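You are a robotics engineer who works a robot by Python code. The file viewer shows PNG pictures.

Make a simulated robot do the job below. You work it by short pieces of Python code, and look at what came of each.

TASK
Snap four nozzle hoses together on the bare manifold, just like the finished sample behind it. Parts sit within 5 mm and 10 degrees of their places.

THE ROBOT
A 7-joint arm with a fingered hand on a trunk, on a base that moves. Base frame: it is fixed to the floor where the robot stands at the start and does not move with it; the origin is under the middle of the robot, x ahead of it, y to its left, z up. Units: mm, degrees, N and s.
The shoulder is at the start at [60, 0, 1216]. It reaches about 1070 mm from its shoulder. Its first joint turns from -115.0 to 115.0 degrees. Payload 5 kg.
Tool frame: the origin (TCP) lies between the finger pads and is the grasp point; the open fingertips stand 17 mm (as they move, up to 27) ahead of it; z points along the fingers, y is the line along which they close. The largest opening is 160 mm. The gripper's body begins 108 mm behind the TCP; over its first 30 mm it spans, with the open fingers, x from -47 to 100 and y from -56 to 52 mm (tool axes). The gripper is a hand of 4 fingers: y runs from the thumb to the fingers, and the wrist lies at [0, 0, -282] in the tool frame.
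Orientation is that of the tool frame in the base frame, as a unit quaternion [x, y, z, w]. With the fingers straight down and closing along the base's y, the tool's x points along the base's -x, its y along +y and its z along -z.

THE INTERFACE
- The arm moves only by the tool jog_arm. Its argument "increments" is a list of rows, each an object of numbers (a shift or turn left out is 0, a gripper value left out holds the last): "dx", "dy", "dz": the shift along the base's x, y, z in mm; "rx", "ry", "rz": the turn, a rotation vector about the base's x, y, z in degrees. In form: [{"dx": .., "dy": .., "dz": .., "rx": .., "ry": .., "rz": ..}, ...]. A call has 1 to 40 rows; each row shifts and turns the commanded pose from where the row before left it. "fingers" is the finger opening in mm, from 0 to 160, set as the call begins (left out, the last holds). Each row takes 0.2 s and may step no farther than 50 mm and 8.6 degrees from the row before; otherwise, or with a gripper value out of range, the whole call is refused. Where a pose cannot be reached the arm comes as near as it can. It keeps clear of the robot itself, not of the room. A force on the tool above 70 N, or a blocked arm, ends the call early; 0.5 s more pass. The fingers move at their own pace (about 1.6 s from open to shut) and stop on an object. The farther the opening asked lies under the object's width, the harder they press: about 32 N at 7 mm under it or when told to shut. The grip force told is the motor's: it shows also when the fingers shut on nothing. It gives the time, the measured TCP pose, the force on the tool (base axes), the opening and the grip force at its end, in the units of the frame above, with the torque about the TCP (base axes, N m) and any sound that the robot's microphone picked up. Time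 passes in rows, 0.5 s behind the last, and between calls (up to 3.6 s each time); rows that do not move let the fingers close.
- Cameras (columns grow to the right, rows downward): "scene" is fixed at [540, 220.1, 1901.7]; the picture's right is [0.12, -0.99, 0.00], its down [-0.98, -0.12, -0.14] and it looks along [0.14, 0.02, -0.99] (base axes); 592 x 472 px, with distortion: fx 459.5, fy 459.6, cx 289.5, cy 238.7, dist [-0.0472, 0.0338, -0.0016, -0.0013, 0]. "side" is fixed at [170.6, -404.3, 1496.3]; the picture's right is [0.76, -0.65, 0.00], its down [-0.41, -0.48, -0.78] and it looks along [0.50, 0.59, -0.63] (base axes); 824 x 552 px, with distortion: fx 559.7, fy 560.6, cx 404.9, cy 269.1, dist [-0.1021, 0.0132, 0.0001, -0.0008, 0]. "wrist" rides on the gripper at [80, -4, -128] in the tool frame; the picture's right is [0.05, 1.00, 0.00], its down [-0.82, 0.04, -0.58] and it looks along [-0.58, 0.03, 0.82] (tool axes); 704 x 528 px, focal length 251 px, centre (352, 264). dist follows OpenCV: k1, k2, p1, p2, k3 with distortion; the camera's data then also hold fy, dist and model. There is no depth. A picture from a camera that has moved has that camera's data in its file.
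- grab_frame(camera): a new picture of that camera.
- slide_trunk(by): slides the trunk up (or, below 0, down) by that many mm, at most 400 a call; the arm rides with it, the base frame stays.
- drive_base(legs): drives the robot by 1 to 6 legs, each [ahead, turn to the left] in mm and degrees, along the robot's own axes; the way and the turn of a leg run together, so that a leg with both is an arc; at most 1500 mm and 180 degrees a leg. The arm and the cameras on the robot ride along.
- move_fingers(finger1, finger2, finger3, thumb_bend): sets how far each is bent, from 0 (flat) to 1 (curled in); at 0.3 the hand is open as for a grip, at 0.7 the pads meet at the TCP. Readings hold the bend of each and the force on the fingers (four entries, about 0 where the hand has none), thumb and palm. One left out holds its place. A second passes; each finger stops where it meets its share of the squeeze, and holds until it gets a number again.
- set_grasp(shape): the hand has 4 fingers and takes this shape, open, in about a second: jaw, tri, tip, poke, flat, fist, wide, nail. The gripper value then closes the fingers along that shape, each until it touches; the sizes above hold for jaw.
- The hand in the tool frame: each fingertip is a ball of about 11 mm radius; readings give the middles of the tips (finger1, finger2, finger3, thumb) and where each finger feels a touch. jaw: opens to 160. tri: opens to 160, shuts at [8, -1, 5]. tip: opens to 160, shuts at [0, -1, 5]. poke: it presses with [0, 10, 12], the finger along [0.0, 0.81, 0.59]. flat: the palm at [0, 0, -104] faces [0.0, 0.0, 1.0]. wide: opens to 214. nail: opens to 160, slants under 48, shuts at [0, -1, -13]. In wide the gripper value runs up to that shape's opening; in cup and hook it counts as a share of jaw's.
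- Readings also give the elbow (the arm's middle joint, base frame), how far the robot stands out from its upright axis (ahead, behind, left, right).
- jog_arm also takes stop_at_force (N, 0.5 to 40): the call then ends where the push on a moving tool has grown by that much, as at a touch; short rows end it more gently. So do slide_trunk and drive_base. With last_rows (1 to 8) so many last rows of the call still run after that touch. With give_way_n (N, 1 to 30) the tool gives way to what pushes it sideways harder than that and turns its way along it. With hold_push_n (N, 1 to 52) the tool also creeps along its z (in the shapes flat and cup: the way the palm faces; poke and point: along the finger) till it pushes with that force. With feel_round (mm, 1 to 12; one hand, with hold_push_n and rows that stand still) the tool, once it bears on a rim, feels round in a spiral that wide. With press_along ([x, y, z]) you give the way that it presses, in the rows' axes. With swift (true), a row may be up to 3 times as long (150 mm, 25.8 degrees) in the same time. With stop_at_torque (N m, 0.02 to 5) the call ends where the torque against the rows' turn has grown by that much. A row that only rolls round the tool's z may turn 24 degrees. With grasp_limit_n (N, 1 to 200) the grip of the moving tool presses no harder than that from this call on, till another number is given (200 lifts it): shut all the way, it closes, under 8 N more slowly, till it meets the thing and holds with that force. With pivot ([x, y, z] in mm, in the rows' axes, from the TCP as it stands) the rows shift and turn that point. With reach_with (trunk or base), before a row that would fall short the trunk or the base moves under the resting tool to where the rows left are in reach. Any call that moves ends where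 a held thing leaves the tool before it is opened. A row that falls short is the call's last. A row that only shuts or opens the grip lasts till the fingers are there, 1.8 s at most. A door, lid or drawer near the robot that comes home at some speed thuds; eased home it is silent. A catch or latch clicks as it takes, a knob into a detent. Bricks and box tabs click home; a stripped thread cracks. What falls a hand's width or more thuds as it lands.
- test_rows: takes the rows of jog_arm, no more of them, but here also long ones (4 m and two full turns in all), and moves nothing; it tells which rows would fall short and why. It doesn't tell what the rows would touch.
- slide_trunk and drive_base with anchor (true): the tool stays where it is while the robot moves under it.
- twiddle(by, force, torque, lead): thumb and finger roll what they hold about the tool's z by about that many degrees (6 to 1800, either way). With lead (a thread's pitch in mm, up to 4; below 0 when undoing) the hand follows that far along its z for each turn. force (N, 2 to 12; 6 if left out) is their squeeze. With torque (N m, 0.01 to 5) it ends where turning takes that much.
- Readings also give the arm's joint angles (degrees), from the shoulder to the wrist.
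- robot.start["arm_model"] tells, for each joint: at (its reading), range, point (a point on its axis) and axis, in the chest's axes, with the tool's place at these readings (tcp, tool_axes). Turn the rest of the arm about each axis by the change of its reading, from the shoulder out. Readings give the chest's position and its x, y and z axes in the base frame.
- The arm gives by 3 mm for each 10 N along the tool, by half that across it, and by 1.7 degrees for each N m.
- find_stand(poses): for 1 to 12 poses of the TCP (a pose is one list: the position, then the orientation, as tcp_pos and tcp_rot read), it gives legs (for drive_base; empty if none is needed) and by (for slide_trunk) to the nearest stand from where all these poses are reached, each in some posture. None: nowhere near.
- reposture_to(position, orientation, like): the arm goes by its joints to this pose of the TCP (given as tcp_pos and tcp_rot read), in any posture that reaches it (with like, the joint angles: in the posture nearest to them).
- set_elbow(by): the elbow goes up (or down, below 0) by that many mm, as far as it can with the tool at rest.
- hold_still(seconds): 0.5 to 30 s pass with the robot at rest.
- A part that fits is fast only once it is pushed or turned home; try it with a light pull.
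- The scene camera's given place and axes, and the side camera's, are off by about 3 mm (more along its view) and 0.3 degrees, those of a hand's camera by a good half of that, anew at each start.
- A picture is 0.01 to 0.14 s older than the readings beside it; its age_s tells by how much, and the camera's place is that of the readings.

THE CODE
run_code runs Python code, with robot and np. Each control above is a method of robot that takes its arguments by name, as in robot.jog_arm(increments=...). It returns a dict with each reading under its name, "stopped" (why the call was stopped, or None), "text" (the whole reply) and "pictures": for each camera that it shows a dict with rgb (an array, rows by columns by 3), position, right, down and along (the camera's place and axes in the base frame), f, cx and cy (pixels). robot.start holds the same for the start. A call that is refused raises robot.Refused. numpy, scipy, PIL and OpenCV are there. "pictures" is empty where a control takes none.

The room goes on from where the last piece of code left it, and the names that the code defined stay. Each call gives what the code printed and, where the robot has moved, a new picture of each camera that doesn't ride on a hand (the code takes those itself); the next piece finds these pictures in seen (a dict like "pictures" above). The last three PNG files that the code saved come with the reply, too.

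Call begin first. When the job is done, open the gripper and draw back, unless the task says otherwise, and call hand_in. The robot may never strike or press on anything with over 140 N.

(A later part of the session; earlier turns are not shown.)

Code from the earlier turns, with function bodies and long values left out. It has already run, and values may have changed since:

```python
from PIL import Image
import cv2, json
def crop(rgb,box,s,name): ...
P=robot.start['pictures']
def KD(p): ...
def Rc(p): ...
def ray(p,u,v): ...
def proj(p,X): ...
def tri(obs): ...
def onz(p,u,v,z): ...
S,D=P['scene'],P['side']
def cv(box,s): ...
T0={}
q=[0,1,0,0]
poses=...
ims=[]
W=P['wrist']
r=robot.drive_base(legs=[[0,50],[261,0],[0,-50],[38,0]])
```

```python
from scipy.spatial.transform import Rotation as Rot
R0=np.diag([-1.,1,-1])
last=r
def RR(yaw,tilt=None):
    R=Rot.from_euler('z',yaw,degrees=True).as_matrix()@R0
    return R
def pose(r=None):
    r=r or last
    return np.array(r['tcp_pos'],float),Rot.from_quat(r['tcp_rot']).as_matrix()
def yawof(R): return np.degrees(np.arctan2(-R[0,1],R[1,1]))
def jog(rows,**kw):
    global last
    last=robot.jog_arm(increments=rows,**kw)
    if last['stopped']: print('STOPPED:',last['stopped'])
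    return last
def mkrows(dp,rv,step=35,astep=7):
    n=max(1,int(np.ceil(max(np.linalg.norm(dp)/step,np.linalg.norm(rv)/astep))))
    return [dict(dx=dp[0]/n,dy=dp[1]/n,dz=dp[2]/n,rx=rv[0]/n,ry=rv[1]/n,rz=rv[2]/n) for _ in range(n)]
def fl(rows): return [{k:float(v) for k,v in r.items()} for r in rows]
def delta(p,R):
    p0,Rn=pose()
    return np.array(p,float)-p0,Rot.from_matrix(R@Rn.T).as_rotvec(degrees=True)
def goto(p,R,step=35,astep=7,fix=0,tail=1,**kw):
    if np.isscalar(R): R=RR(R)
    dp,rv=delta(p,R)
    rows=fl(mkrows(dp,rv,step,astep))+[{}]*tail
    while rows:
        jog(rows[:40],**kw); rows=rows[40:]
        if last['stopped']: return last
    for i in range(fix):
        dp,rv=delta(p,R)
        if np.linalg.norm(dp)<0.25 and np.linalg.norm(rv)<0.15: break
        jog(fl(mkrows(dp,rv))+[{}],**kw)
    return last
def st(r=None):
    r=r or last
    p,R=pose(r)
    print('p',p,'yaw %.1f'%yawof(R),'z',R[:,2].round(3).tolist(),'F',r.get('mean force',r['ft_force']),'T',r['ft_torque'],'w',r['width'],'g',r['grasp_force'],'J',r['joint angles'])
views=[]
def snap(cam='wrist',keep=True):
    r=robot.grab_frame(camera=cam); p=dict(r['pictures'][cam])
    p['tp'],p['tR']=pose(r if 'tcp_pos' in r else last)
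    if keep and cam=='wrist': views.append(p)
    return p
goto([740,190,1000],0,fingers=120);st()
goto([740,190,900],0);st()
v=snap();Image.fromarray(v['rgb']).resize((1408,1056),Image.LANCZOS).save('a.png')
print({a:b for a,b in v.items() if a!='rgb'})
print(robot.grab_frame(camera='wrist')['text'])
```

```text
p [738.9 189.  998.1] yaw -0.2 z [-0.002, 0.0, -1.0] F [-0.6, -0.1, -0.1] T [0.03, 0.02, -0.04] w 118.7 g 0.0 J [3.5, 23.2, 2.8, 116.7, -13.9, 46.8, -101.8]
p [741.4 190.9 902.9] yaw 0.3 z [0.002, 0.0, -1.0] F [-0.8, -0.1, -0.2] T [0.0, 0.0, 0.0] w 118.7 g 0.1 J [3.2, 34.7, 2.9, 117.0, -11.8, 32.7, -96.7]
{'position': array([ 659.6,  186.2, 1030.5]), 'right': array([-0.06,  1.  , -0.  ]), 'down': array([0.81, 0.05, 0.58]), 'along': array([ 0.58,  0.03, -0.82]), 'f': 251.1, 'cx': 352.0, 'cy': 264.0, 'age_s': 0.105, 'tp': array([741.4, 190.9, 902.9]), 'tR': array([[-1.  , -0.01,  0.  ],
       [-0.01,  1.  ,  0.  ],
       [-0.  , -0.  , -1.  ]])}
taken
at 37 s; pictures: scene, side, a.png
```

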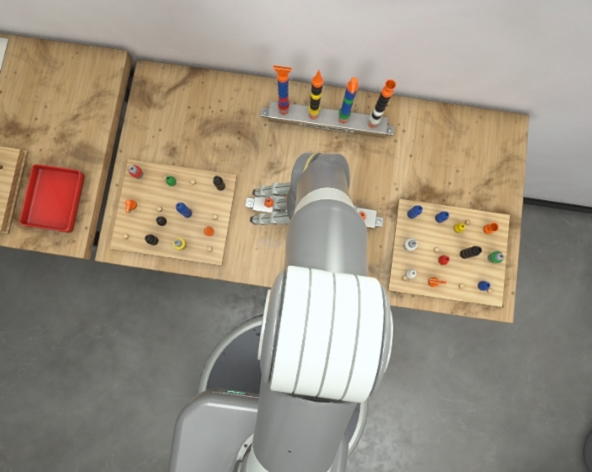

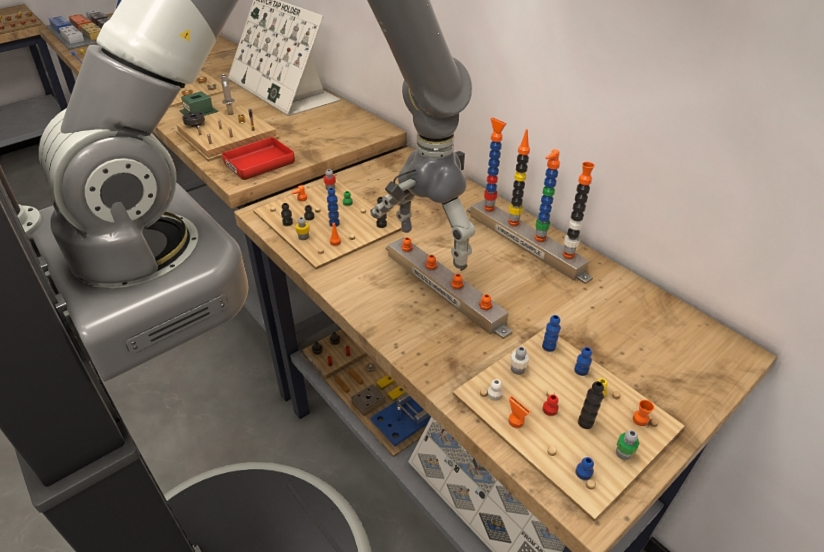

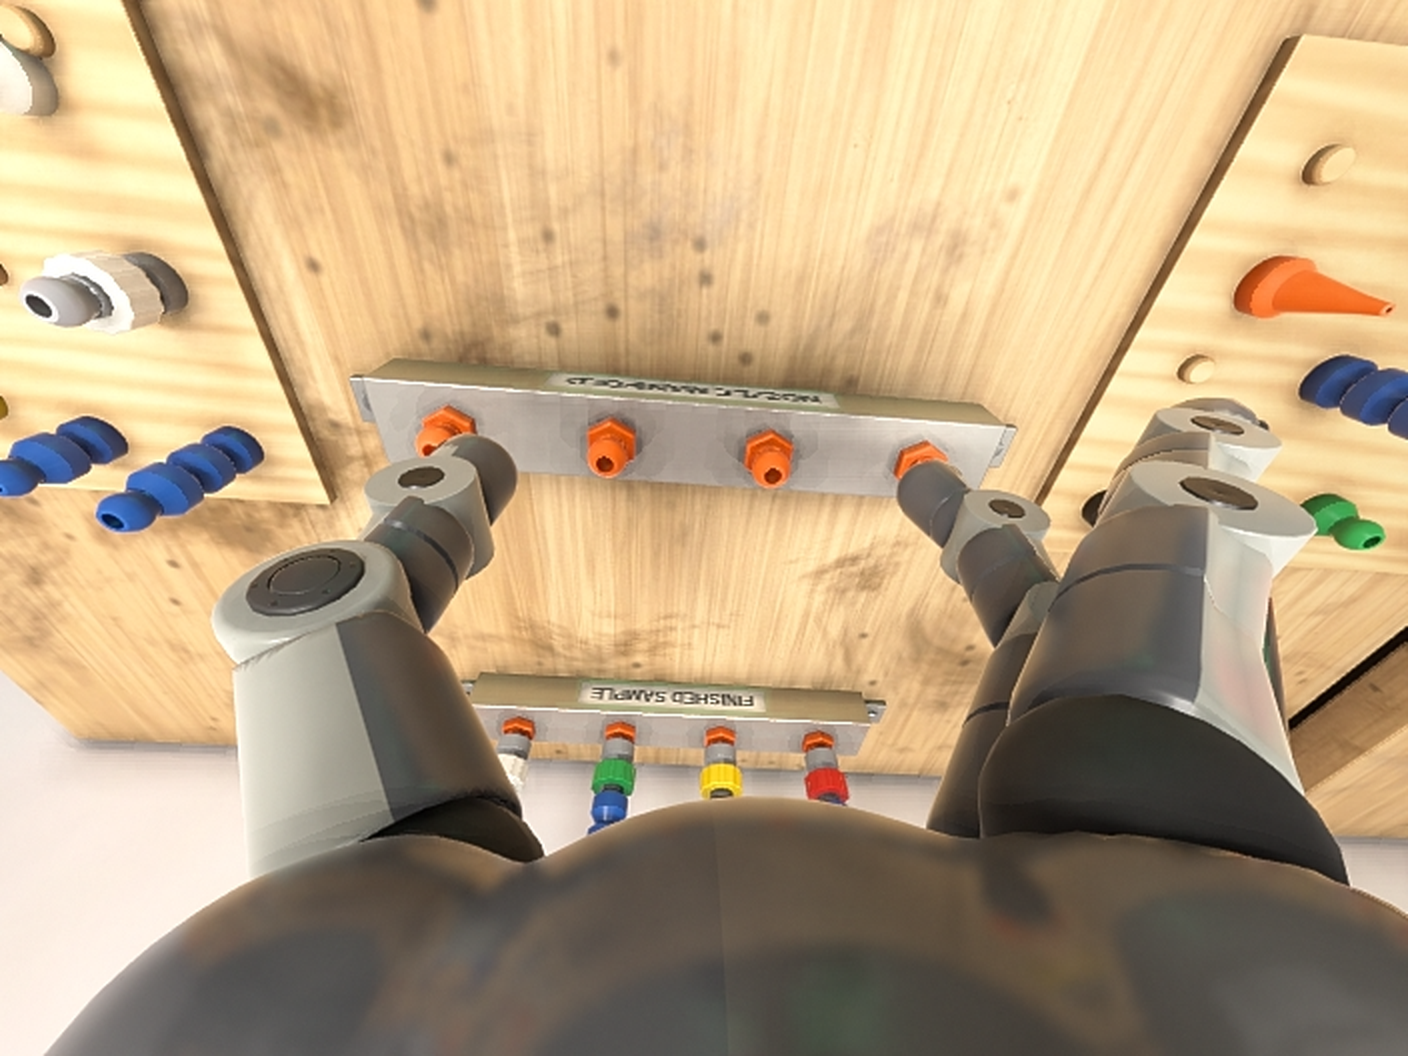

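```python
def hold(s=0.5):
    global last
    last=robot.hold_still(seconds=s);return last
for i in range(2): hold();st()
v=snap(keep=False);print(v['tR'].T@(v['position']-v['tp']), (Rc(v)@v['tR']).round(4).tolist())
for d in [dict(dx=1),dict(dx=1),dict(dx=-2),dict(dz=1),dict(dz=-1),dict(dy=1),dict(dy=-1),dict(dz=30),dict(dz=-30)]:
    jog([d]);print(d,last['tcp_pos'],last['tcp_rot'],end=' ');jog([{}]*3);print(last['tcp_pos'],last['tcp_rot'],last['clock'],last['chest position'])
```

```text
p [741.8 190.9 902.6] yaw 0.3 z [0.002, 0.0, -1.0] F [0.13, 0.01, -0.24] T [0.0, 0.0, -0.01] w 118.7 g 0.1 J [3.3, 34.7, 2.9, 117.1, -11.7, 32.7, -96.7]
p [741.7 190.9 902.7] yaw 0.3 z [0.002, 0.0, -1.0] F [0.46, -0.16, -0.12] T [-0.02, -0.01, -0.02] w 118.7 g 0.1 J [3.3, 34.7, 2.9, 117.1, -11.8, 32.7, -96.7]
[  81.57   -4.21 -127.86] [[0.0513, 0.9987, 0.001], [-0.8151, 0.0424, -0.5778], [-0.5771, 0.0288, 0.8162]]
{'dx': 1} [740.7, 191.6, 902.2] [-0.003, 1.0, 0.0, 0.001] [740.7, 191.6, 902.2] [-0.003, 1.0, 0.0, 0.001] 39.6 [207.7, 200.6, 1216.3]
{'dx': 1} [740.8, 191.6, 902.2] [-0.003, 1.0, 0.0, 0.001] [740.8, 191.6, 902.2] [-0.003, 1.0, 0.0, 0.001] 40.6 [207.7, 200.6, 1216.3]
{'dx': -2} [740.5, 192.1, 902.3] [-0.003, 1.0, 0.0, 0.002] [740.4, 192.1, 902.4] [-0.003, 1.0, 0.0, 0.001] 41.9 [207.7, 200.6, 1216.3]
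{'dz': 1} [739.8, 191.3, 903.7] [-0.003, 1.0, 0.0, 0.001] [739.9, 191.2, 903.7] [-0.003, 1.0, 0.0, 0.001] 43.0 [207.7, 200.6, 1216.3]
{'dz': -1} [739.9, 191.3, 903.7] [-0.003, 1.0, 0.0, 0.001] [739.9, 191.3, 903.7] [-0.003, 1.0, 0.0, 0.001] 44.0 [207.7, 200.6, 1216.3]
{'dy': 1} [741.0, 192.2, 903.3] [-0.003, 1.0, 0.0, 0.001] [740.9, 192.0, 903.3] [-0.003, 1.0, 0.0, 0.001] 45.3 [207.7, 200.6, 1216.3]
{'dy': -1} [740.6, 192.1, 902.7] [-0.003, 1.0, 0.0, 0.001] [740.6, 192.3, 902.6] [-0.003, 1.0, 0.0, 0.001] 46.5 [207.7, 200.6, 1216.3]
{'dz': 30} [740.1, 191.5, 933.1] [-0.003, 1.0, 0.0, 0.002] [739.7, 191.7, 933.3] [-0.003, 1.0, 0.0, 0.001] 47.8 [207.6, 200.6, 1216.3]
{'dz': -30} [741.7, 191.4, 902.3] [-0.003, 1.0, 0.0, 0.001] [741.6, 191.4, 902.4] [-0.003, 1.0, 0.0, 0.001] 50.1 [207.7, 200.6, 1216.3]
at 50 s; pictures: scene, side
```

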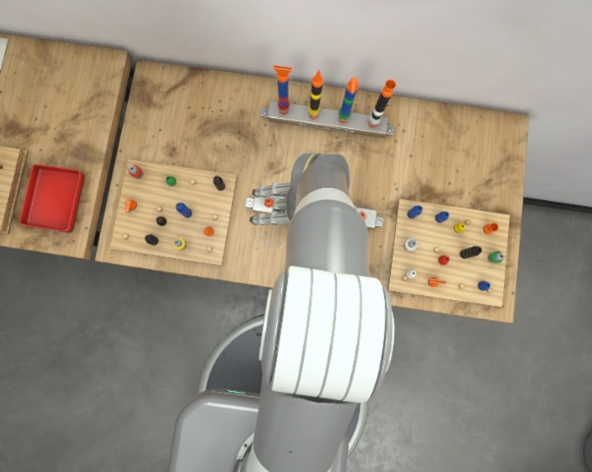

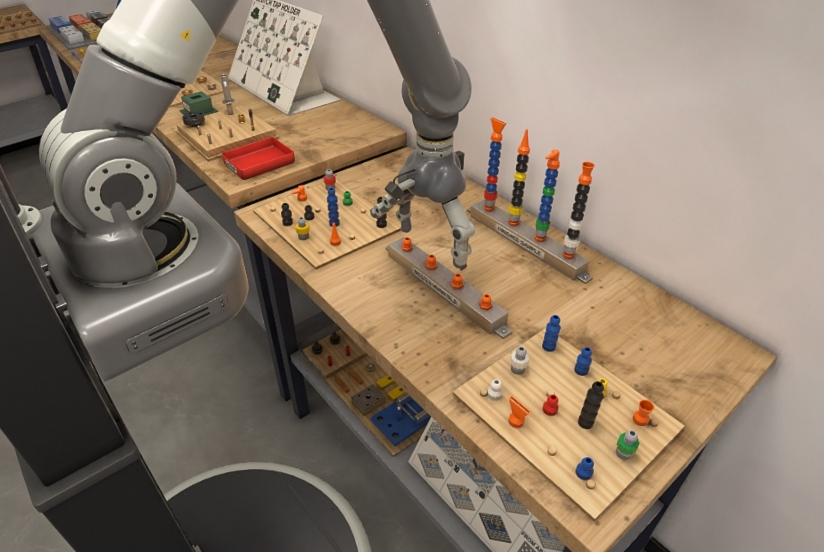

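```python
def gray(v): return cv2.cvtColor(v['rgb'],cv2.COLOR_RGB2GRAY)
v0=snap(keep=False);g0=gray(v0)
m=np.zeros_like(g0);m[20:190,150:550]=255
f0=cv2.goodFeaturesToTrack(g0,80,0.02,8,mask=m)
X0=np.array([onz(v0,*f[0],770) for f in f0])
def shift(v):
    f1,s,e=cv2.calcOpticalFlowPyrLK(g0,gray(v),f0,None,winSize=(21,21))
    X1=np.array([onz(v0,*f[0],770) for f in f1])
    return -np.median(X1-X0,0)[:2]
acc=np.zeros(3)
for d in [(1,0,0),(1,0,0),(1,0,0),(-1,0,0),(-1,0,0),(-1,0,0),(0,1,0),(0,1,0),(0,-1,0),(0,-1,0),(0,0,30),(0,0,-30),(30,0,0),(-30,0,0),(-30,0,0),(30,0,0),(0,30,0),(0,-30,0),(0,-30,0),(0,30,0)]:
    jog([dict(dx=d[0],dy=d[1],dz=d[2]),{}]);acc+=d
    if np.abs(acc).max()>10: continue
    v=snap(keep=False)
    print(acc,'img',shift(v),'tcp',v['tp']-v0['tp'],'cam',v['position']-v0['position'],'rot',Rot.from_matrix(Rc(v).T@Rc(v0)).as_rotvec(degrees=True),'off',v['tR'].T@(v['position']-v['tp']))
```

```text
[1. 0. 0.] img [-0.33  0.03] tcp [0. 0. 0.] cam [0. 0. 0.] rot [-0.  0.  0.] off [  81.87   -4.41 -128.26]
[2. 0. 0.] img [0.83 0.24] tcp [0.9 0.8 1. ] cam [ 1.3 -0.8  0.3] rot [ 0.16  0.03 -0.07] off [  81.48   -6.01 -127.56]
[3. 0. 0.] img [1.96 0.36] tcp [ 0.8  0.4 -0.6] cam [ 2.2 -0.8 -0.2] rot [ 0.13 -0.06 -0.02] off [  80.48   -5.62 -128.66]
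[2. 0. 0.] img [ 1.13 -0.14] tcp [ 0.6  0.  -0.3] cam [ 1.9 -1.2  0.1] rot [ 0.13 -0.07 -0.01] off [  80.58   -5.62 -128.66]
[1. 0. 0.] img [1.32 0.01] tcp [ 0.2 -0.1  0.4] cam [ 1.8 -1.9  0.7] rot [ 0.01 -0.02 -0.08] off [  80.28   -6.22 -128.56]
[0. 0. 0.] img [0.25 0.  ] tcp [-0.2 -0.1  0.9] cam [0.4 0.5 0.8] rot [-0.02  0.07 -0.01] off [  81.01   -3.81 -128.33]
[0. 1. 0.] img [0.35 0.45] tcp [-1.2  0.4  0.4] cam [-0.7  0.5 -0.4] rot [ 0.07 -0.12 -0.13] off [  81.37   -4.31 -127.46]
[0. 2. 0.] img [-0.64  1.5 ] tcp [-2.   1.6  0.5] cam [-0.1  1.   0. ] rot [ 0.09  0.07 -0.02] off [  79.72   -5.02 -127.92]
[0. 1. 0.] img [-0.62  0.8 ] tcp [-0.7  1.1  0. ] cam [ 1.1 -1.6  0.2] rot [ 0.13  0.04 -0.02] off [  80.09   -7.12 -128.46]
[0. 0. 0.] img [-0.07  0.06] tcp [-1.3 -0.8  0.9] cam [-0.7 -1.3  1. ] rot [0.14 0.02 0.02] off [  81.27   -4.91 -128.36]
[0. 0. 0.] img [-0.38 -0.34] tcp [-1.5 -0.4  0.7] cam [-0.7 -0.8  1.2] rot [0.13 0.05 0.03] off [  81.07   -4.81 -128.76]
[0. 0. 0.] img [1.38 0.15] tcp [-0.3 -0.4 -0.2] cam [ 2.   0.2 -0.5] rot [ 0.09 -0.06 -0.08] off [  79.31   -3.82 -128.12]
[0. 0. 0.] img [-0.76  0.11] tcp [-2.2  0.1 -0.9] cam [-0.6 -1.5 -1.1] rot [0.1  0.12 0.04] off [  80.28   -6.02 -128.06]
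[0. 0. 0.] img [-2.54 -0.08] tcp [-2.2 -1.7 -1. ] cam [-2.  -1.2 -0.1] rot [ 0.01 -0.01  0.09] off [  81.67   -3.65 -129.17]
[0. 0. 0.] img [ 0.08 -2.6 ] tcp [-1.3 -1.9  1.7] cam [-0.1 -1.8  0.6] rot [ 0.01  0.06 -0.03] off [  80.67   -4.32 -127.16]
at 63 s; pictures: scene, side
```

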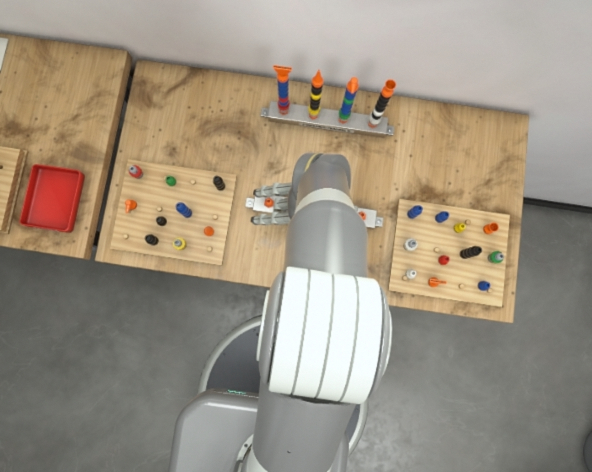

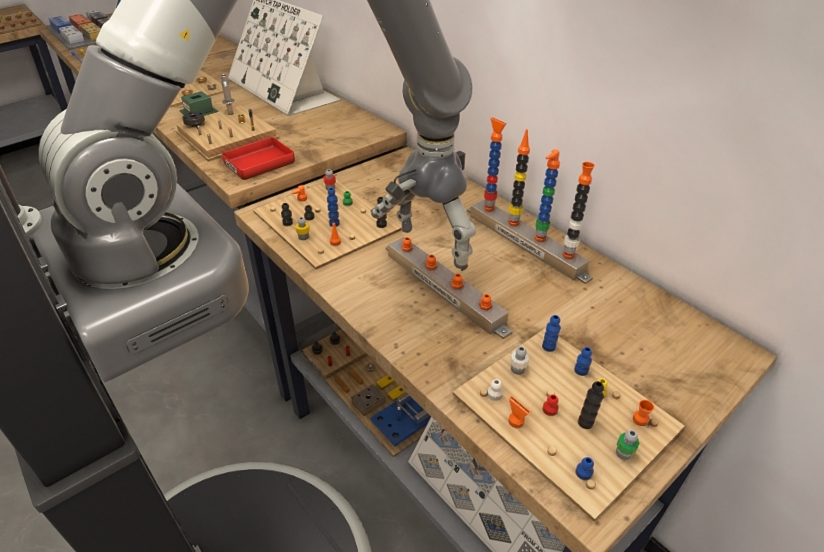

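```python
cmdP=np.array([740.7,191.2,902.7]);cmdR=pose()[1]
def resync():
    global cmdP,cmdR
    cmdP,cmdR=pose()
def jog(rows,sync=False,**kw):
    global last,cmdP,cmdR
    rows=fl(rows)
    last=robot.jog_arm(increments=rows,**kw)
    if last['stopped'] or sync:
        if last['stopped']: print('STOPPED:',last['stopped'])
        resync()
    else:
        for r in rows:
            cmdP=cmdP+np.array([r.get('dx',0),r.get('dy',0),r.get('dz',0)])
            cmdR=Rot.from_rotvec([r.get('rx',0),r.get('ry',0),r.get('rz',0)],degrees=True).as_matrix()@cmdR
    return last
def uyaw(R):
    y=yawof(R)
    j=last['joint angles']
    est=-(j[6]+100-j[0]*-1)   # rough yaw from the joints
    return y+360*np.round((est-y)/360)
def goto(p,yaw=None,step=35,astep=7,tail=1,R=None,**kw):
    p=np.array(p,float)
    y0=uyaw(cmdR)
    if yaw is None: yaw=y0
    if R is None: R=RR(yaw)
    dy=yaw-y0
    n=max(1,int(np.ceil(max(np.linalg.norm(p-cmdP)/step,abs(dy)/astep,np.linalg.norm(Rot.from_matrix(R@(Rot.from_euler('z',dy,degrees=True).as_matrix()@cmdR).T).as_rotvec(degrees=True))/3))))
    res=Rot.from_matrix(R@(Rot.from_euler('z',dy,degrees=True).as_matrix()@cmdR).T).as_rotvec()
    rows=[];Rp=cmdR;dp=(p-cmdP)/n
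    for i in range(1,n+1):
        Ri=Rot.from_rotvec(res*i/n).as_matrix()@Rot.from_euler('z',dy*i/n,degrees=True).as_matrix()@cmdR
        rv=Rot.from_matrix(Ri@Rp.T).as_rotvec(degrees=True);Rp=Ri
        rows.append(dict(dx=dp[0],dy=dp[1],dz=dp[2],rx=rv[0],ry=rv[1],rz=rv[2]))
    rows+=[{}]*tail
    while rows:
        jog(rows[:40],**kw); rows=rows[40:]
        if last['stopped']: break
    e=np.linalg.norm(pose()[0]-cmdP)
    if e>5: print('WARN pose err',pose()[0]-cmdP)
    return last
def over(X,yaw,z,back=0):
    # TCP so that the camera ray through the TCP passes X
    c=np.array([np.cos(np.radians(yaw)),np.sin(np.radians(yaw))])
    xy=np.array(X[:2])-c*((z-X[2])*0.45+back)
    return [xy[0],xy[1],z]
log=[]
for yaw in [0,45,0,-45,-90,-135,-180,-225]:
    goto(over([775,190,828],yaw,900),yaw,tail=2);snap();log.append(pose()[0]-cmdP);st()
    if last['stopped']:break
print(np.array(log))
def sheet(vs,name,cols=2,box=(0,0,704,420),s=1):
    ims=[cv2.resize(v['rgb'][box[1]:box[3],box[0]:box[2]],None,fx=s,fy=s,interpolation=cv2.INTER_CUBIC) for v in vs]
    while len(ims)%cols: ims.append(np.zeros_like(ims[0]))
    Image.fromarray(np.vstack([np.hstack(ims[i:i+cols]) for i in range(0,len(ims),cols)])).save(name)
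sheet(views[-6:],'a.png')
```

```text
p [741.6 189.1 901.5] yaw -0.2 z [0.002, -0.0, -1.0] F [-0.11, 0.15, -0.4] T [-0.01, 0.01, 0.03] w 118.8 g 0.2 J [2.7, 35.0, 2.1, 116.7, -10.8, 32.7, -97.2]
p [752.2 166.  899.9] yaw 44.9 z [0.003, -0.001, -1.0] F [-0.12, 0.23, -0.03] T [0.0, 0.04, 0.03] w 118.8 g 0.1 J [15.0, 36.9, 13.4, 114.5, -25.1, 35.1, -134.6]
p [741.9 190.5 899.4] yaw -0.1 z [0.002, -0.0, -1.0] F [0.09, 0.19, 0.36] T [0.02, 0.0, -0.01] w 118.8 g 0.1 J [2.8, 35.0, 2.2, 116.7, -11.1, 32.6, -96.9]
p [752.9 212.3 900.5] yaw -45.2 z [0.0, 0.0, -1.0] F [0.16, 0.18, 0.38] T [0.0, -0.04, -0.01] w 118.8 g 0.0 J [-8.7, 36.2, -8.2, 114.9, 1.0, 34.3, -60.3]
p [774.9 223.3 899.4] yaw -90.3 z [-0.004, 0.001, -1.0] F [-0.05, 0.06, 0.01] T [-0.02, 0.03, -0.02] w 118.8 g 0.0 J [-19.4, 40.0, -20.2, 110.3, 13.3, 39.4, -26.3]
p [797.2 213.6 899.7] yaw -135.0 z [-0.003, 0.001, -1.0] F [0.33, -0.29, -0.65] T [-0.01, -0.04, 0.0] w 118.8 g 0.1 J [-26.1, 44.9, -30.9, 105.8, 23.3, 45.6, 7.4]
p [808.1 190.5 899.6] yaw 179.7 z [-0.002, -0.002, -1.0] F [0.15, -0.53, -0.05] T [-0.03, -0.01, 0.0] w 118.8 g 0.0 J [-32.1, 50.5, -42.9, 103.9, 33.2, 52.9, 40.3]
p [797.5 166.6 901.1] yaw 134.8 z [-0.004, 0.002, -1.0] F [-0.17, -0.01, -0.07] T [0.04, 0.02, 0.03] w 118.8 g 0.1 J [-36.3, 55.4, -52.5, 105.7, 41.7, 59.2, 73.8]
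[[-1.   -0.9   1.5 ]
 [ 0.11 -1.09 -0.1 ]
 [-0.7   0.5  -0.6 ]
 [ 0.81 -0.61  0.5 ]
 [-0.1   0.9  -0.6 ]
 [-0.71  0.69 -0.3 ]
 [ 0.7   0.5  -0.4 ]
 [-0.41 -0.49  1.1 ]]
at 78 s; pictures: scene, side, a.png
```

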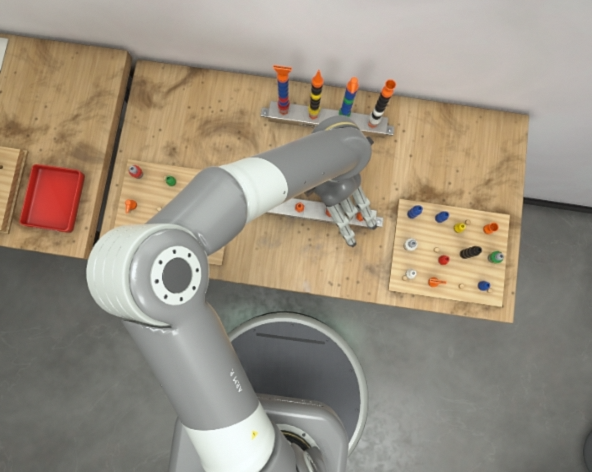

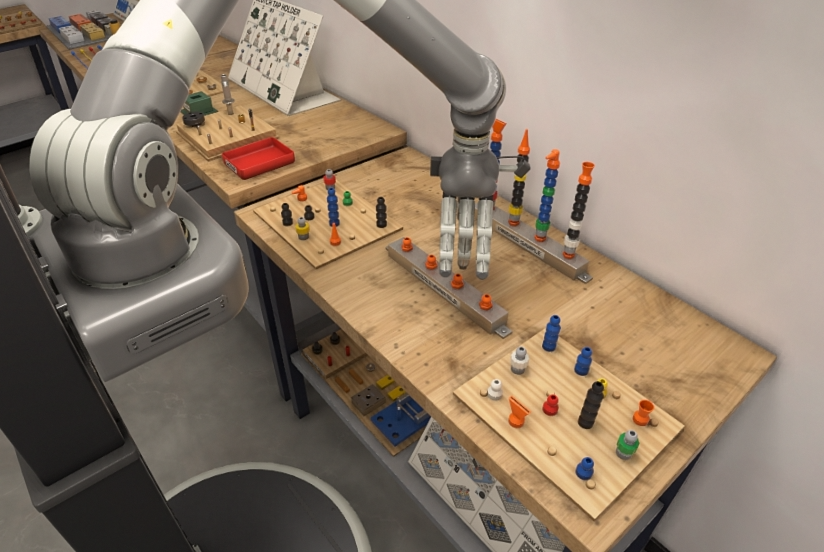

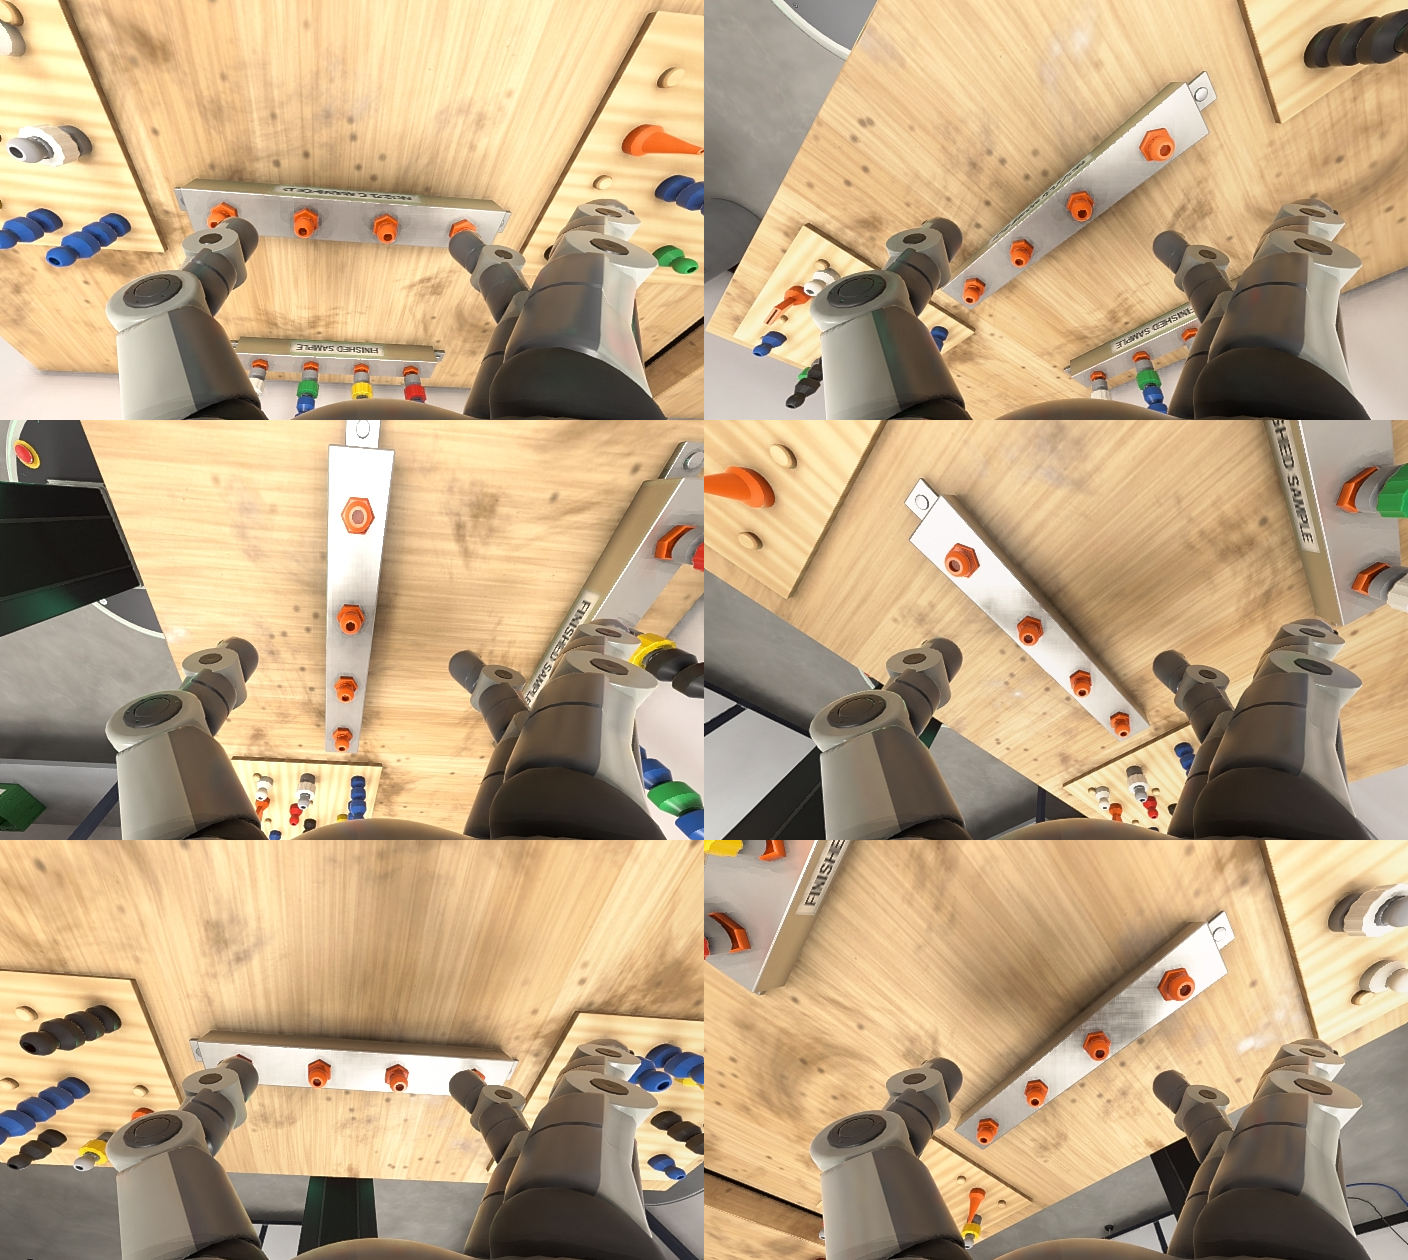

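```python
goto([775,190,960],-180);
n0=len(views)
for c,yaws in [([730,520,810],[-180,-135,-90,-45,0,45]),([720,-150,810],[0,-45,-90,-135,-180,-225])]:
    goto([720,c[1]*0.6+80,960],yaws[0])
    for yaw in yaws:
        goto(over(c,yaw,925,back=-35),yaw,tail=2);snap();log.append(pose()[0]-cmdP);st()
        if last['stopped']:break
    goto([720,c[1],960])
print(np.array(log).mean(0))
sheet(views[n0:n0+6],'a.png');sheet(views[n0+6:],'b.png')
```

```text
p [746.  519.  924.6] yaw 179.8 z [-0.002, 0.002, -1.0] F [0.11, 0.64, -0.21] T [0.02, -0.01, 0.03] w 118.8 g 0.0 J [-66.7, 52.5, -46.1, 96.7, 30.2, 61.0, 74.8]
p [741.5 532.2 924.8] yaw -135.0 z [-0.003, 0.003, -1.0] F [-0.28, -0.05, -0.06] T [-0.01, 0.01, -0.01] w 118.8 g 0.2 J [-60.1, 47.8, -34.3, 96.2, 20.4, 55.0, 40.2]
p [730.1 537.9 925.1] yaw -90.2 z [0.001, -0.001, -1.0] F [0.02, -0.04, -0.14] T [0.01, -0.04, -0.05] w 118.8 g 0.0 J [-54.0, 44.1, -23.6, 97.6, 10.7, 50.3, 5.4]
p [718.2 530.2 925.9] yaw -45.0 z [0.004, -0.002, -1.0] F [-0.05, 0.31, 0.36] T [-0.04, -0.01, -0.01] w 118.8 g 0.0 J [-45.5, 40.7, -11.6, 100.4, -0.5, 46.5, -29.6]
p [714.1 520.3 925.8] yaw -0.0 z [0.004, 0.0, -1.0] F [-0.09, 0.12, 0.29] T [-0.03, 0.01, 0.02] w 118.8 g 0.0 J [-36.9, 39.1, -1.2, 102.7, -10.4, 44.1, -66.4]
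p [718.6 507.6 925.3] yaw 45.0 z [0.004, 0.002, -1.0] F [-0.1, 0.03, 0.06] T [-0.01, -0.01, -0.01] w 118.8 g 0.0 J [-26.4, 39.2, 10.3, 103.5, -22.1, 44.1, -103.9]
p [ 703.7 -150.1  927.5] yaw -0.0 z [-0.002, 0.0, -1.0] F [-0.33, -1.01, -0.46] T [-0.02, -0.01, 0.01] w 118.8 g 0.1 J [35.9, 40.2, -3.3, 100.5, -8.8, 45.9, -143.0]
p [ 709.5 -138.   926. ] yaw -45.0 z [0.001, -0.003, -1.0] F [0.33, 0.19, -0.12] T [-0.02, 0.0, -0.01] w 118.8 g 0.0 J [25.9, 40.5, -14.4, 101.4, 2.5, 46.3, -105.5]
p [ 720.2 -134.6  925.5] yaw -90.2 z [0.001, 0.001, -1.0] F [0.01, -0.09, -0.21] T [-0.02, 0.02, 0.0] w 118.8 g 0.0 J [16.3, 43.7, -26.1, 99.8, 13.5, 49.9, -69.1]
p [ 731.9 -138.8  925.3] yaw -135.1 z [-0.001, -0.003, -1.0] F [-0.15, -0.23, 0.16] T [-0.03, 0.01, 0.02] w 118.8 g 0.0 J [8.3, 48.5, -37.5, 97.3, 23.2, 55.6, -32.9]
p [ 736.3 -148.8  924.9] yaw 180.0 z [-0.004, 0.004, -1.0] F [0.25, 0.17, 0.68] T [0.0, 0.01, -0.02] w 118.8 g 0.0 J [2.7, 54.8, -48.5, 94.7, 31.7, 63.7, 2.6]
p [ 732.3 -162.3  926. ] yaw 134.7 z [-0.004, 0.002, -1.0] F [0.08, 0.12, -0.87] T [0.0, -0.01, 0.0] w 118.8 g 0.0 J [-1.0, 61.0, -57.9, 93.9, 38.7, 71.0, 39.7]
[ 0.05 -0.15  0.39]
at 109 s; pictures: scene, side, a.png, b.png
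```

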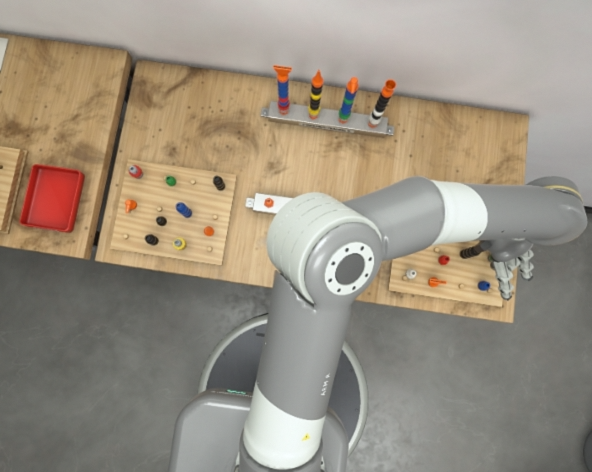

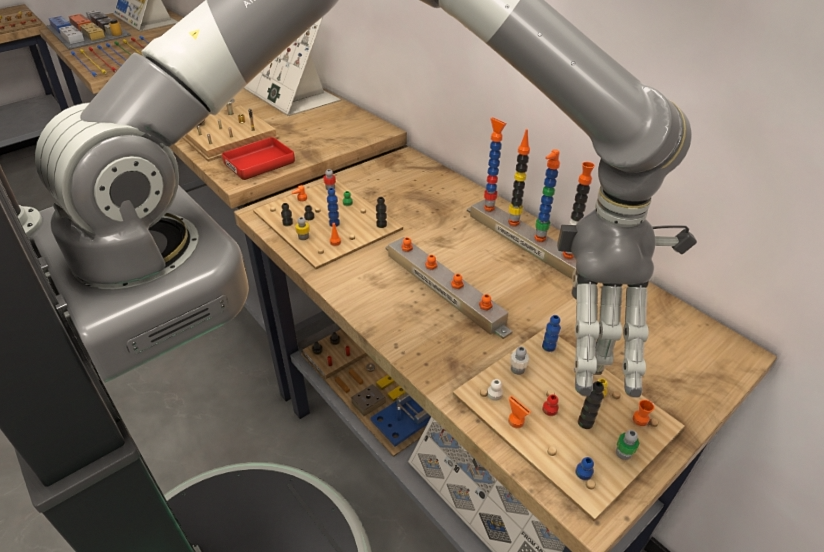

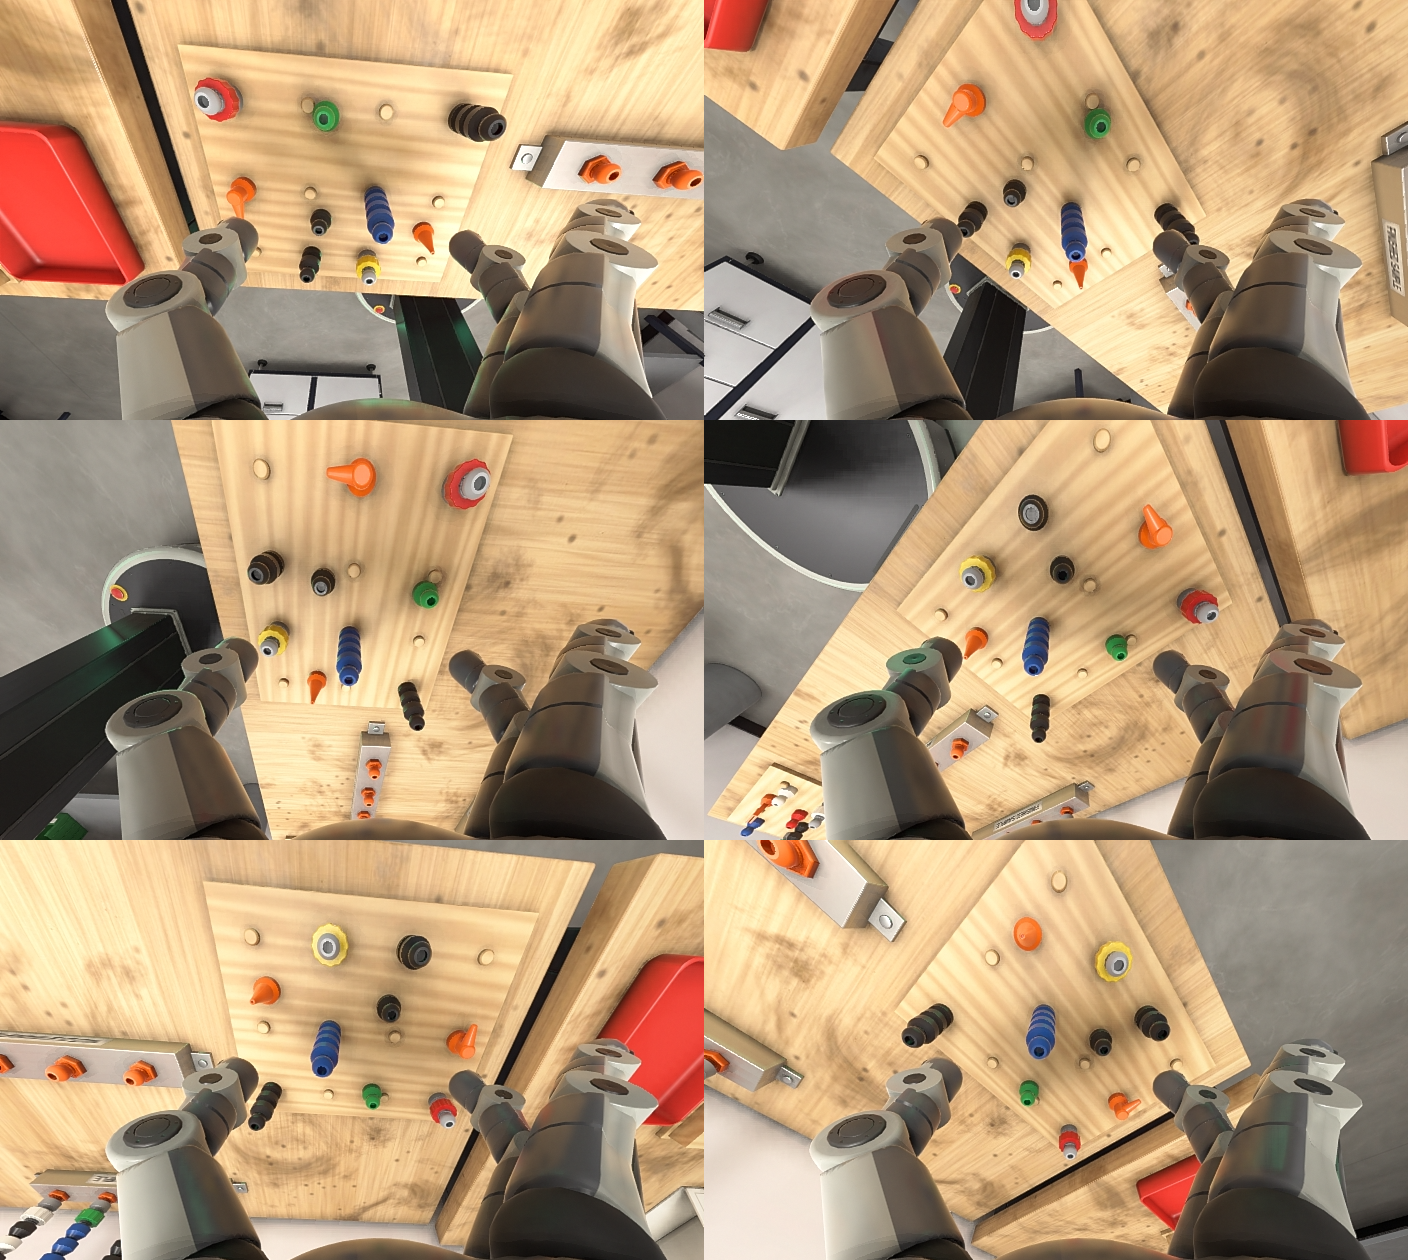

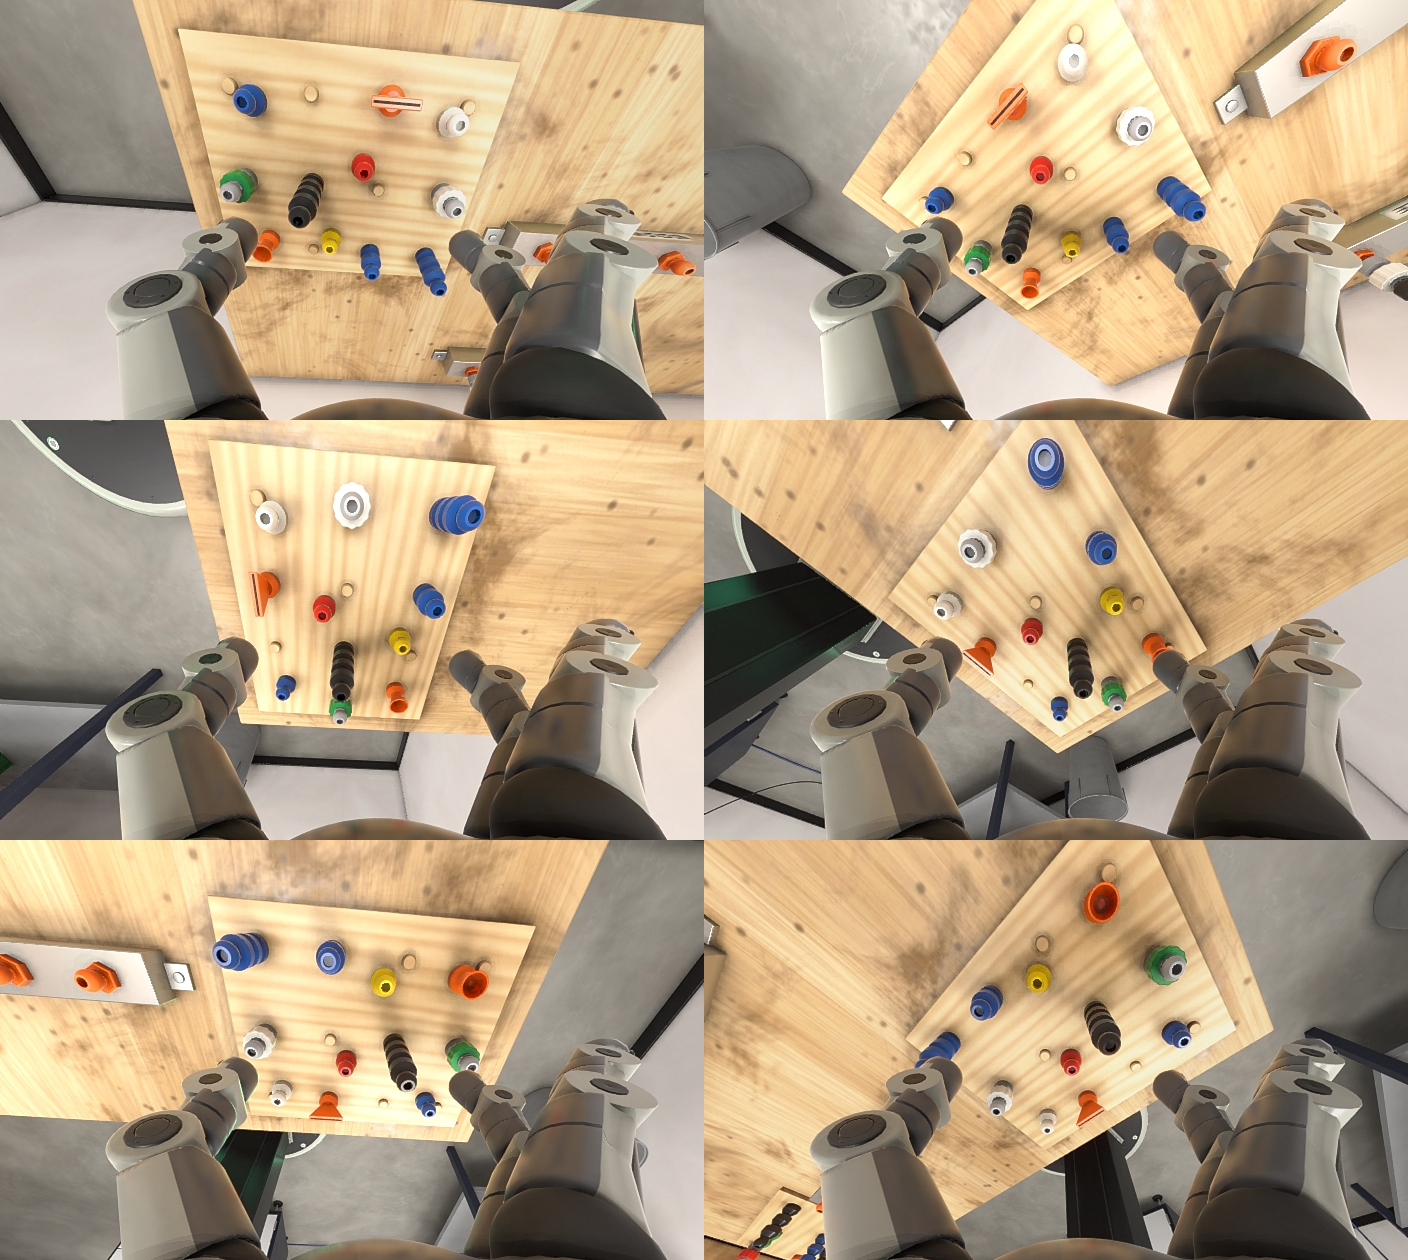

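```python
from scipy.optimize import least_squares
from scipy import ndimage as ndi, sparse
import time
F=251.1
def pj(C,Rcw,X,f=None,cx=351.5,cy=263.5):
    c=(np.asarray(X,float)-C)@Rcw.T; f=f or F
    return np.stack([cx+f*c[...,0]/c[...,2],cy+f*c[...,1]/c[...,2]],-1)
# hand mask from the stillness of pixels across views
stack=np.array([gray(v) for v in views],float)
hm=np.zeros((528,704),np.uint8)
cv2.fillPoly(hm,[np.array([[0,528],[0,470],[110,425],[100,290],[130,262],[176,255],[180,225],[225,210],[262,215],[268,260],[232,315],[270,385],[300,392],[440,392],[465,390],[490,320],[440,260],[440,222],[480,220],[535,245],[548,222],[575,192],[630,192],[665,255],[655,310],[680,420],[704,440],[704,528]])],1)
X0o,Y0o,NX,NY=570,-345,560,1050
gx,gy=np.meshgrid(np.arange(NX)+X0o,np.arange(NY)+Y0o,indexing='ij')
def inpoly(pl,m):
    im=np.zeros((NX,NY),np.uint8);cv2.fillPoly(im,[np.round(np.array([[p[1]-Y0o,p[0]-X0o] for p in pl])).astype(np.int32)],1)
    k=np.ones((2*abs(m)+1,)*2,np.uint8)
    return (cv2.dilate(im,k) if m>0 else cv2.erode(im,k))>0 if m else im>0
RB=[(605,-15.5),(599,-296.5),(830,-301.5),(836,-20)];LB=[(615,399.5),(846,397.5),(850,677),(620,681)]
TB=[(584,704),(568,-332),(1108,-342),(1125,700)]
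def Rcn(v): return Rot.from_matrix(Rc(v)).as_matrix()
def ortho(v,C,R,z=770):
    X=np.stack([gx,gy,np.full(gx.shape,z)],-1).astype(float)
    dep=(X-C)@R[2]
    uv=pj(C,R,X).astype(np.float32);uv[dep<20]=-10
    im=cv2.remap(v['rgb'],uv[...,0],uv[...,1],cv2.INTER_CUBIC)
    ok=cv2.remap(1-hm,uv[...,0],uv[...,1],cv2.INTER_NEAREST,borderValue=0)>0
    return im,ok,np.linalg.norm(X-C,axis=-1)
def woodmask(im):
    h=cv2.cvtColor(im,cv2.COLOR_RGB2HSV)
    return (h[...,0]>=12)&(h[...,0]<=28)&(h[...,1]>45)&(h[...,1]<170)&(h[...,2]>90)
tabm=inpoly(TB,-4)&~inpoly(RB,8)&~inpoly(LB,8)&~inpoly([(745,15),(800,15),(805,365),(750,365)],4)&~inpoly([(985,5),(1045,5),(1050,365),(990,365)],4)
def prep(v,C,R):
    im,ok,dist=ortho(v,C,R)
    ok=ok&woodmask(im)&tabm&(dist<470)
    g=im[...,1].astype(np.float32);g=np.log(g+20)
    hp=cv2.GaussianBlur(g,(0,0),1.2)-cv2.GaussianBlur(g,(0,0),5)
    return hp,cv2.erode(ok.astype(np.uint8),np.ones((23,23),np.uint8))>0,dist
t=time.time()
O=[prep(v,v['position'],Rcn(v)) for v in views]
# candidate points
best=np.zeros((NX,NY),np.float32);cnt=np.zeros((NX,NY))
for hp,ok,d in O:
    e=cv2.cornerMinEigenVal(hp,9,3);w=ok*(300/d)**4;best+=e*w;cnt+=w
best=best/np.maximum(cnt,1e-6)*(sum(o[1].astype(int) for o in O)>=3)
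pk=np.argwhere((best==ndi.maximum_filter(best,15))&(best>0));pk=pk[np.argsort(-best[pk[:,0],pk[:,1]])][:260]
def sub(c):
    i,j=np.unravel_index(c.argmax(),c.shape)
    if i in(0,c.shape[0]-1) or j in (0,c.shape[1]-1): return None
    g=np.array([c[i+1,j]-c[i-1,j],c[i,j+1]-c[i,j-1]])/2
    xy=(c[i+1,j+1]-c[i+1,j-1]-c[i-1,j+1]+c[i-1,j-1])/4
    H=np.array([[c[i+1,j]+c[i-1,j]-2*c[i,j],xy],[xy,c[i,j+1]+c[i,j-1]-2*c[i,j]]])
    if np.linalg.eigvalsh(H).max()>-0.015: return None
    d=-np.linalg.solve(H,g)
    if np.abs(d).max()>1: return None
    return i+d[0],j+d[1],c[i,j]
obs=[];PT=[];TEMPL=[]
h=10;s=7
for i,j in pk:
    if min(i,j)<h+s or i>=NX-h-s or j>=NY-h-s: continue
    vs=[k for k in range(len(O)) if O[k][1][i,j]]
    ref=min(vs,key=lambda k:O[k][2][i,j]);T=O[ref][0][i-h:i+h+1,j-h:j+h+1]
    o=[]
    for k in vs:
        m=(s,s,1) if k==ref else sub(cv2.matchTemplate(O[k][0][i-h-s:i+h+s+1,j-h-s:j+h+s+1],T,cv2.TM_CCOEFF_NORMED))
        if m is None or m[2]<0.75: continue
        uv=pj(views[k]['position'],Rcn(views[k]),[i+X0o+m[0]-s,j+Y0o+m[1]-s,770])
        o.append((k,len(PT),*uv))
    if len(o)>=3: obs+=o;PT.append([i+X0o,j+Y0o]);TEMPL.append(T.copy())
obs=np.array(obs);print(len(PT),len(obs),np.bincount(obs[:,0].astype(int)),time.time()-t)
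nv=len(views)
tc0=np.array([80.7,-4.9,-128.1]);Rct0=Rot.from_matrix([Rcn(v)@v['tR'] for v in views]).mean().as_matrix()
print(np.mean([v['tR'].T@(v['position']-v['tp']) for v in views],0))
tc0=np.mean([v['tR'].T@(v['position']-v['tp']) for v in views],0)
TP=np.array([v['tp'] for v in views]);TR=np.array([v['tR'] for v in views]);CP=np.array([v['position'] for v in views]);CR=np.array([Rcn(v) for v in views])
vi=obs[:,0].astype(int);pi=obs[:,1].astype(int)
def unpack(x):
    tc=tc0+x[:3];Rct=Rot.from_rotvec(x[3:6]/1000).as_matrix()@Rct0
    d=x[8:8+6*nv].reshape(nv,6);tp=TP+d[:,:3];tR=Rot.from_rotvec(d[:,3:]/1000).as_matrix()@TR
    XY=np.array(PT)+x[8+6*nv:].reshape(-1,2)
    return tc,Rct,tp,tR,np.c_[XY,np.full(len(XY),770+x[6])],F+x[7],d
def res(x):
    tc,Rct,tp,tR,X,f,d=unpack(x)
    C=tp+tR@tc;R=Rct@tR.transpose(0,2,1)
    c=np.einsum('nij,nj->ni',R[vi],X[pi]-C[vi])
    e=(np.array([351.5,263.5])+f*c[:,:2]/c[:,2:]-obs[:,2:])/0.25
    e=e/np.sqrt(np.sqrt(1+(e**2).sum(1,keepdims=True)/4))
    rc=Rot.from_matrix((Rct0@tR.transpose(0,2,1)).transpose(0,2,1)@CR).as_rotvec()
    return np.r_[e.ravel(),(d[:,:3]/0.6).ravel(),(d[:,3:]/1.5).ravel(),((tp+tR@tc0-CP)/0.6).ravel(),(rc/0.0015).ravel(),x[:3]/2,x[3:6]/4,x[7]/1.0]
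sol=least_squares(res,np.zeros(8+6*nv+2*len(PT)),method='lm')
tc,Rct,tpB,tRB,XB,fB,dB=unpack(sol.x)
print(sol.x[:8],tc,fB,'rms',np.sqrt(np.mean(sol.fun[:2*len(obs)]**2))*0.25,dB.std(0),time.time()-t)
print(np.sqrt(np.diag(np.linalg.inv(sol.jac.T@sol.jac)))[:8])
```

```text
158 642 [38 43 45 46 52 40 29 38 23  4 22 25 22 39 32 33 27 20 32 17 15] 3.487410545349121
[  80.52   -4.42 -128.16]
[-1.15 -1.89  0.04 -1.26  0.7  -0.95  8.21  0.09] [  79.37   -6.31 -128.13] 251.19455983184557 rms 0.09847530114585262 [0.56 0.59 0.49 1.   0.7  1.32] 10.430615425109863
[0.22 0.15 2.   0.43 0.47 0.52 2.01 0.21]
at 109 s; pictures: none, as the robot has not moved
```

```python
F=fB;ZT=770+sol.x[6]
for k,v in enumerate(views):
    v['tpB'],v['tRB']=tpB[k],tRB[k];v['C']=tpB[k]+tRB[k]@tc;v['R']=Rct@tRB[k].T
def look(v,X,half=30,s=6,up=np.array([0,0,1.]),fscale=None):
    # virtual pinhole view centred on X, 1/s mm per px at X, world up = picture up
    C,R=v['C'],v['R'];X=np.array(X,float);a=X-C;dist=np.linalg.norm(a);a/=dist
    r=np.cross(a,up);r/=np.linalg.norm(r);d=np.cross(a,r)
    hx,hy=(half,half) if np.isscalar(half) else half
    uu,vv=np.meshgrid((np.arange(int(2*hx*s))-hx*s)/s,(np.arange(int(2*hy*s))-hy*s)/s)
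    uv=pj(C,R,X+uu[...,None]*r+vv[...,None]*d).astype(np.float32)
    im=cv2.remap(v['rgb'],uv[...,0],uv[...,1],cv2.INTER_CUBIC)
    def f(Y):
        c=np.asarray(Y,float)-C;return np.stack([(c@r)/(c@a)*dist*s+hx*s,(c@d)/(c@a)*dist*s+hy*s],-1)
    return im,f
def vis(v,X,m=12):
    if (np.array(X)-v['C'])@v['R'][2]<30: return False
    u=pj(v['C'],v['R'],X)
    return m<u[0]<704-m and m<u[1]<528-m and not hm[int(u[1])-m:int(u[1])+m,int(u[0])-m:int(u[0])+m].any()
def grid(ims,name,cols):
    ims=list(ims)
    while len(ims)%cols: ims.append(np.zeros_like(ims[0]))
    Image.fromarray(np.vstack([np.hstack(ims[i:i+cols]) for i in range(0,len(ims),cols)])).save(name)
ims=[]
for k in ['port2','vwhite','blue3','red1']:
    X=T0[k]+[0,0,7];vs=[v for v in views if vis(v,X)];vs=sorted(vs,key=lambda v:np.linalg.norm(v['C']-X))[:6]
    for v in vs:
        im,f=look(v,X,20,6);cv2.drawMarker(im,(120,120),(255,0,255),0,12,1);ims.append(im)
    while len(ims)%6: ims.append(np.zeros_like(ims[0]))
grid(ims,'a.png',6)
```

```text
at 109 s; pictures: a.png
```

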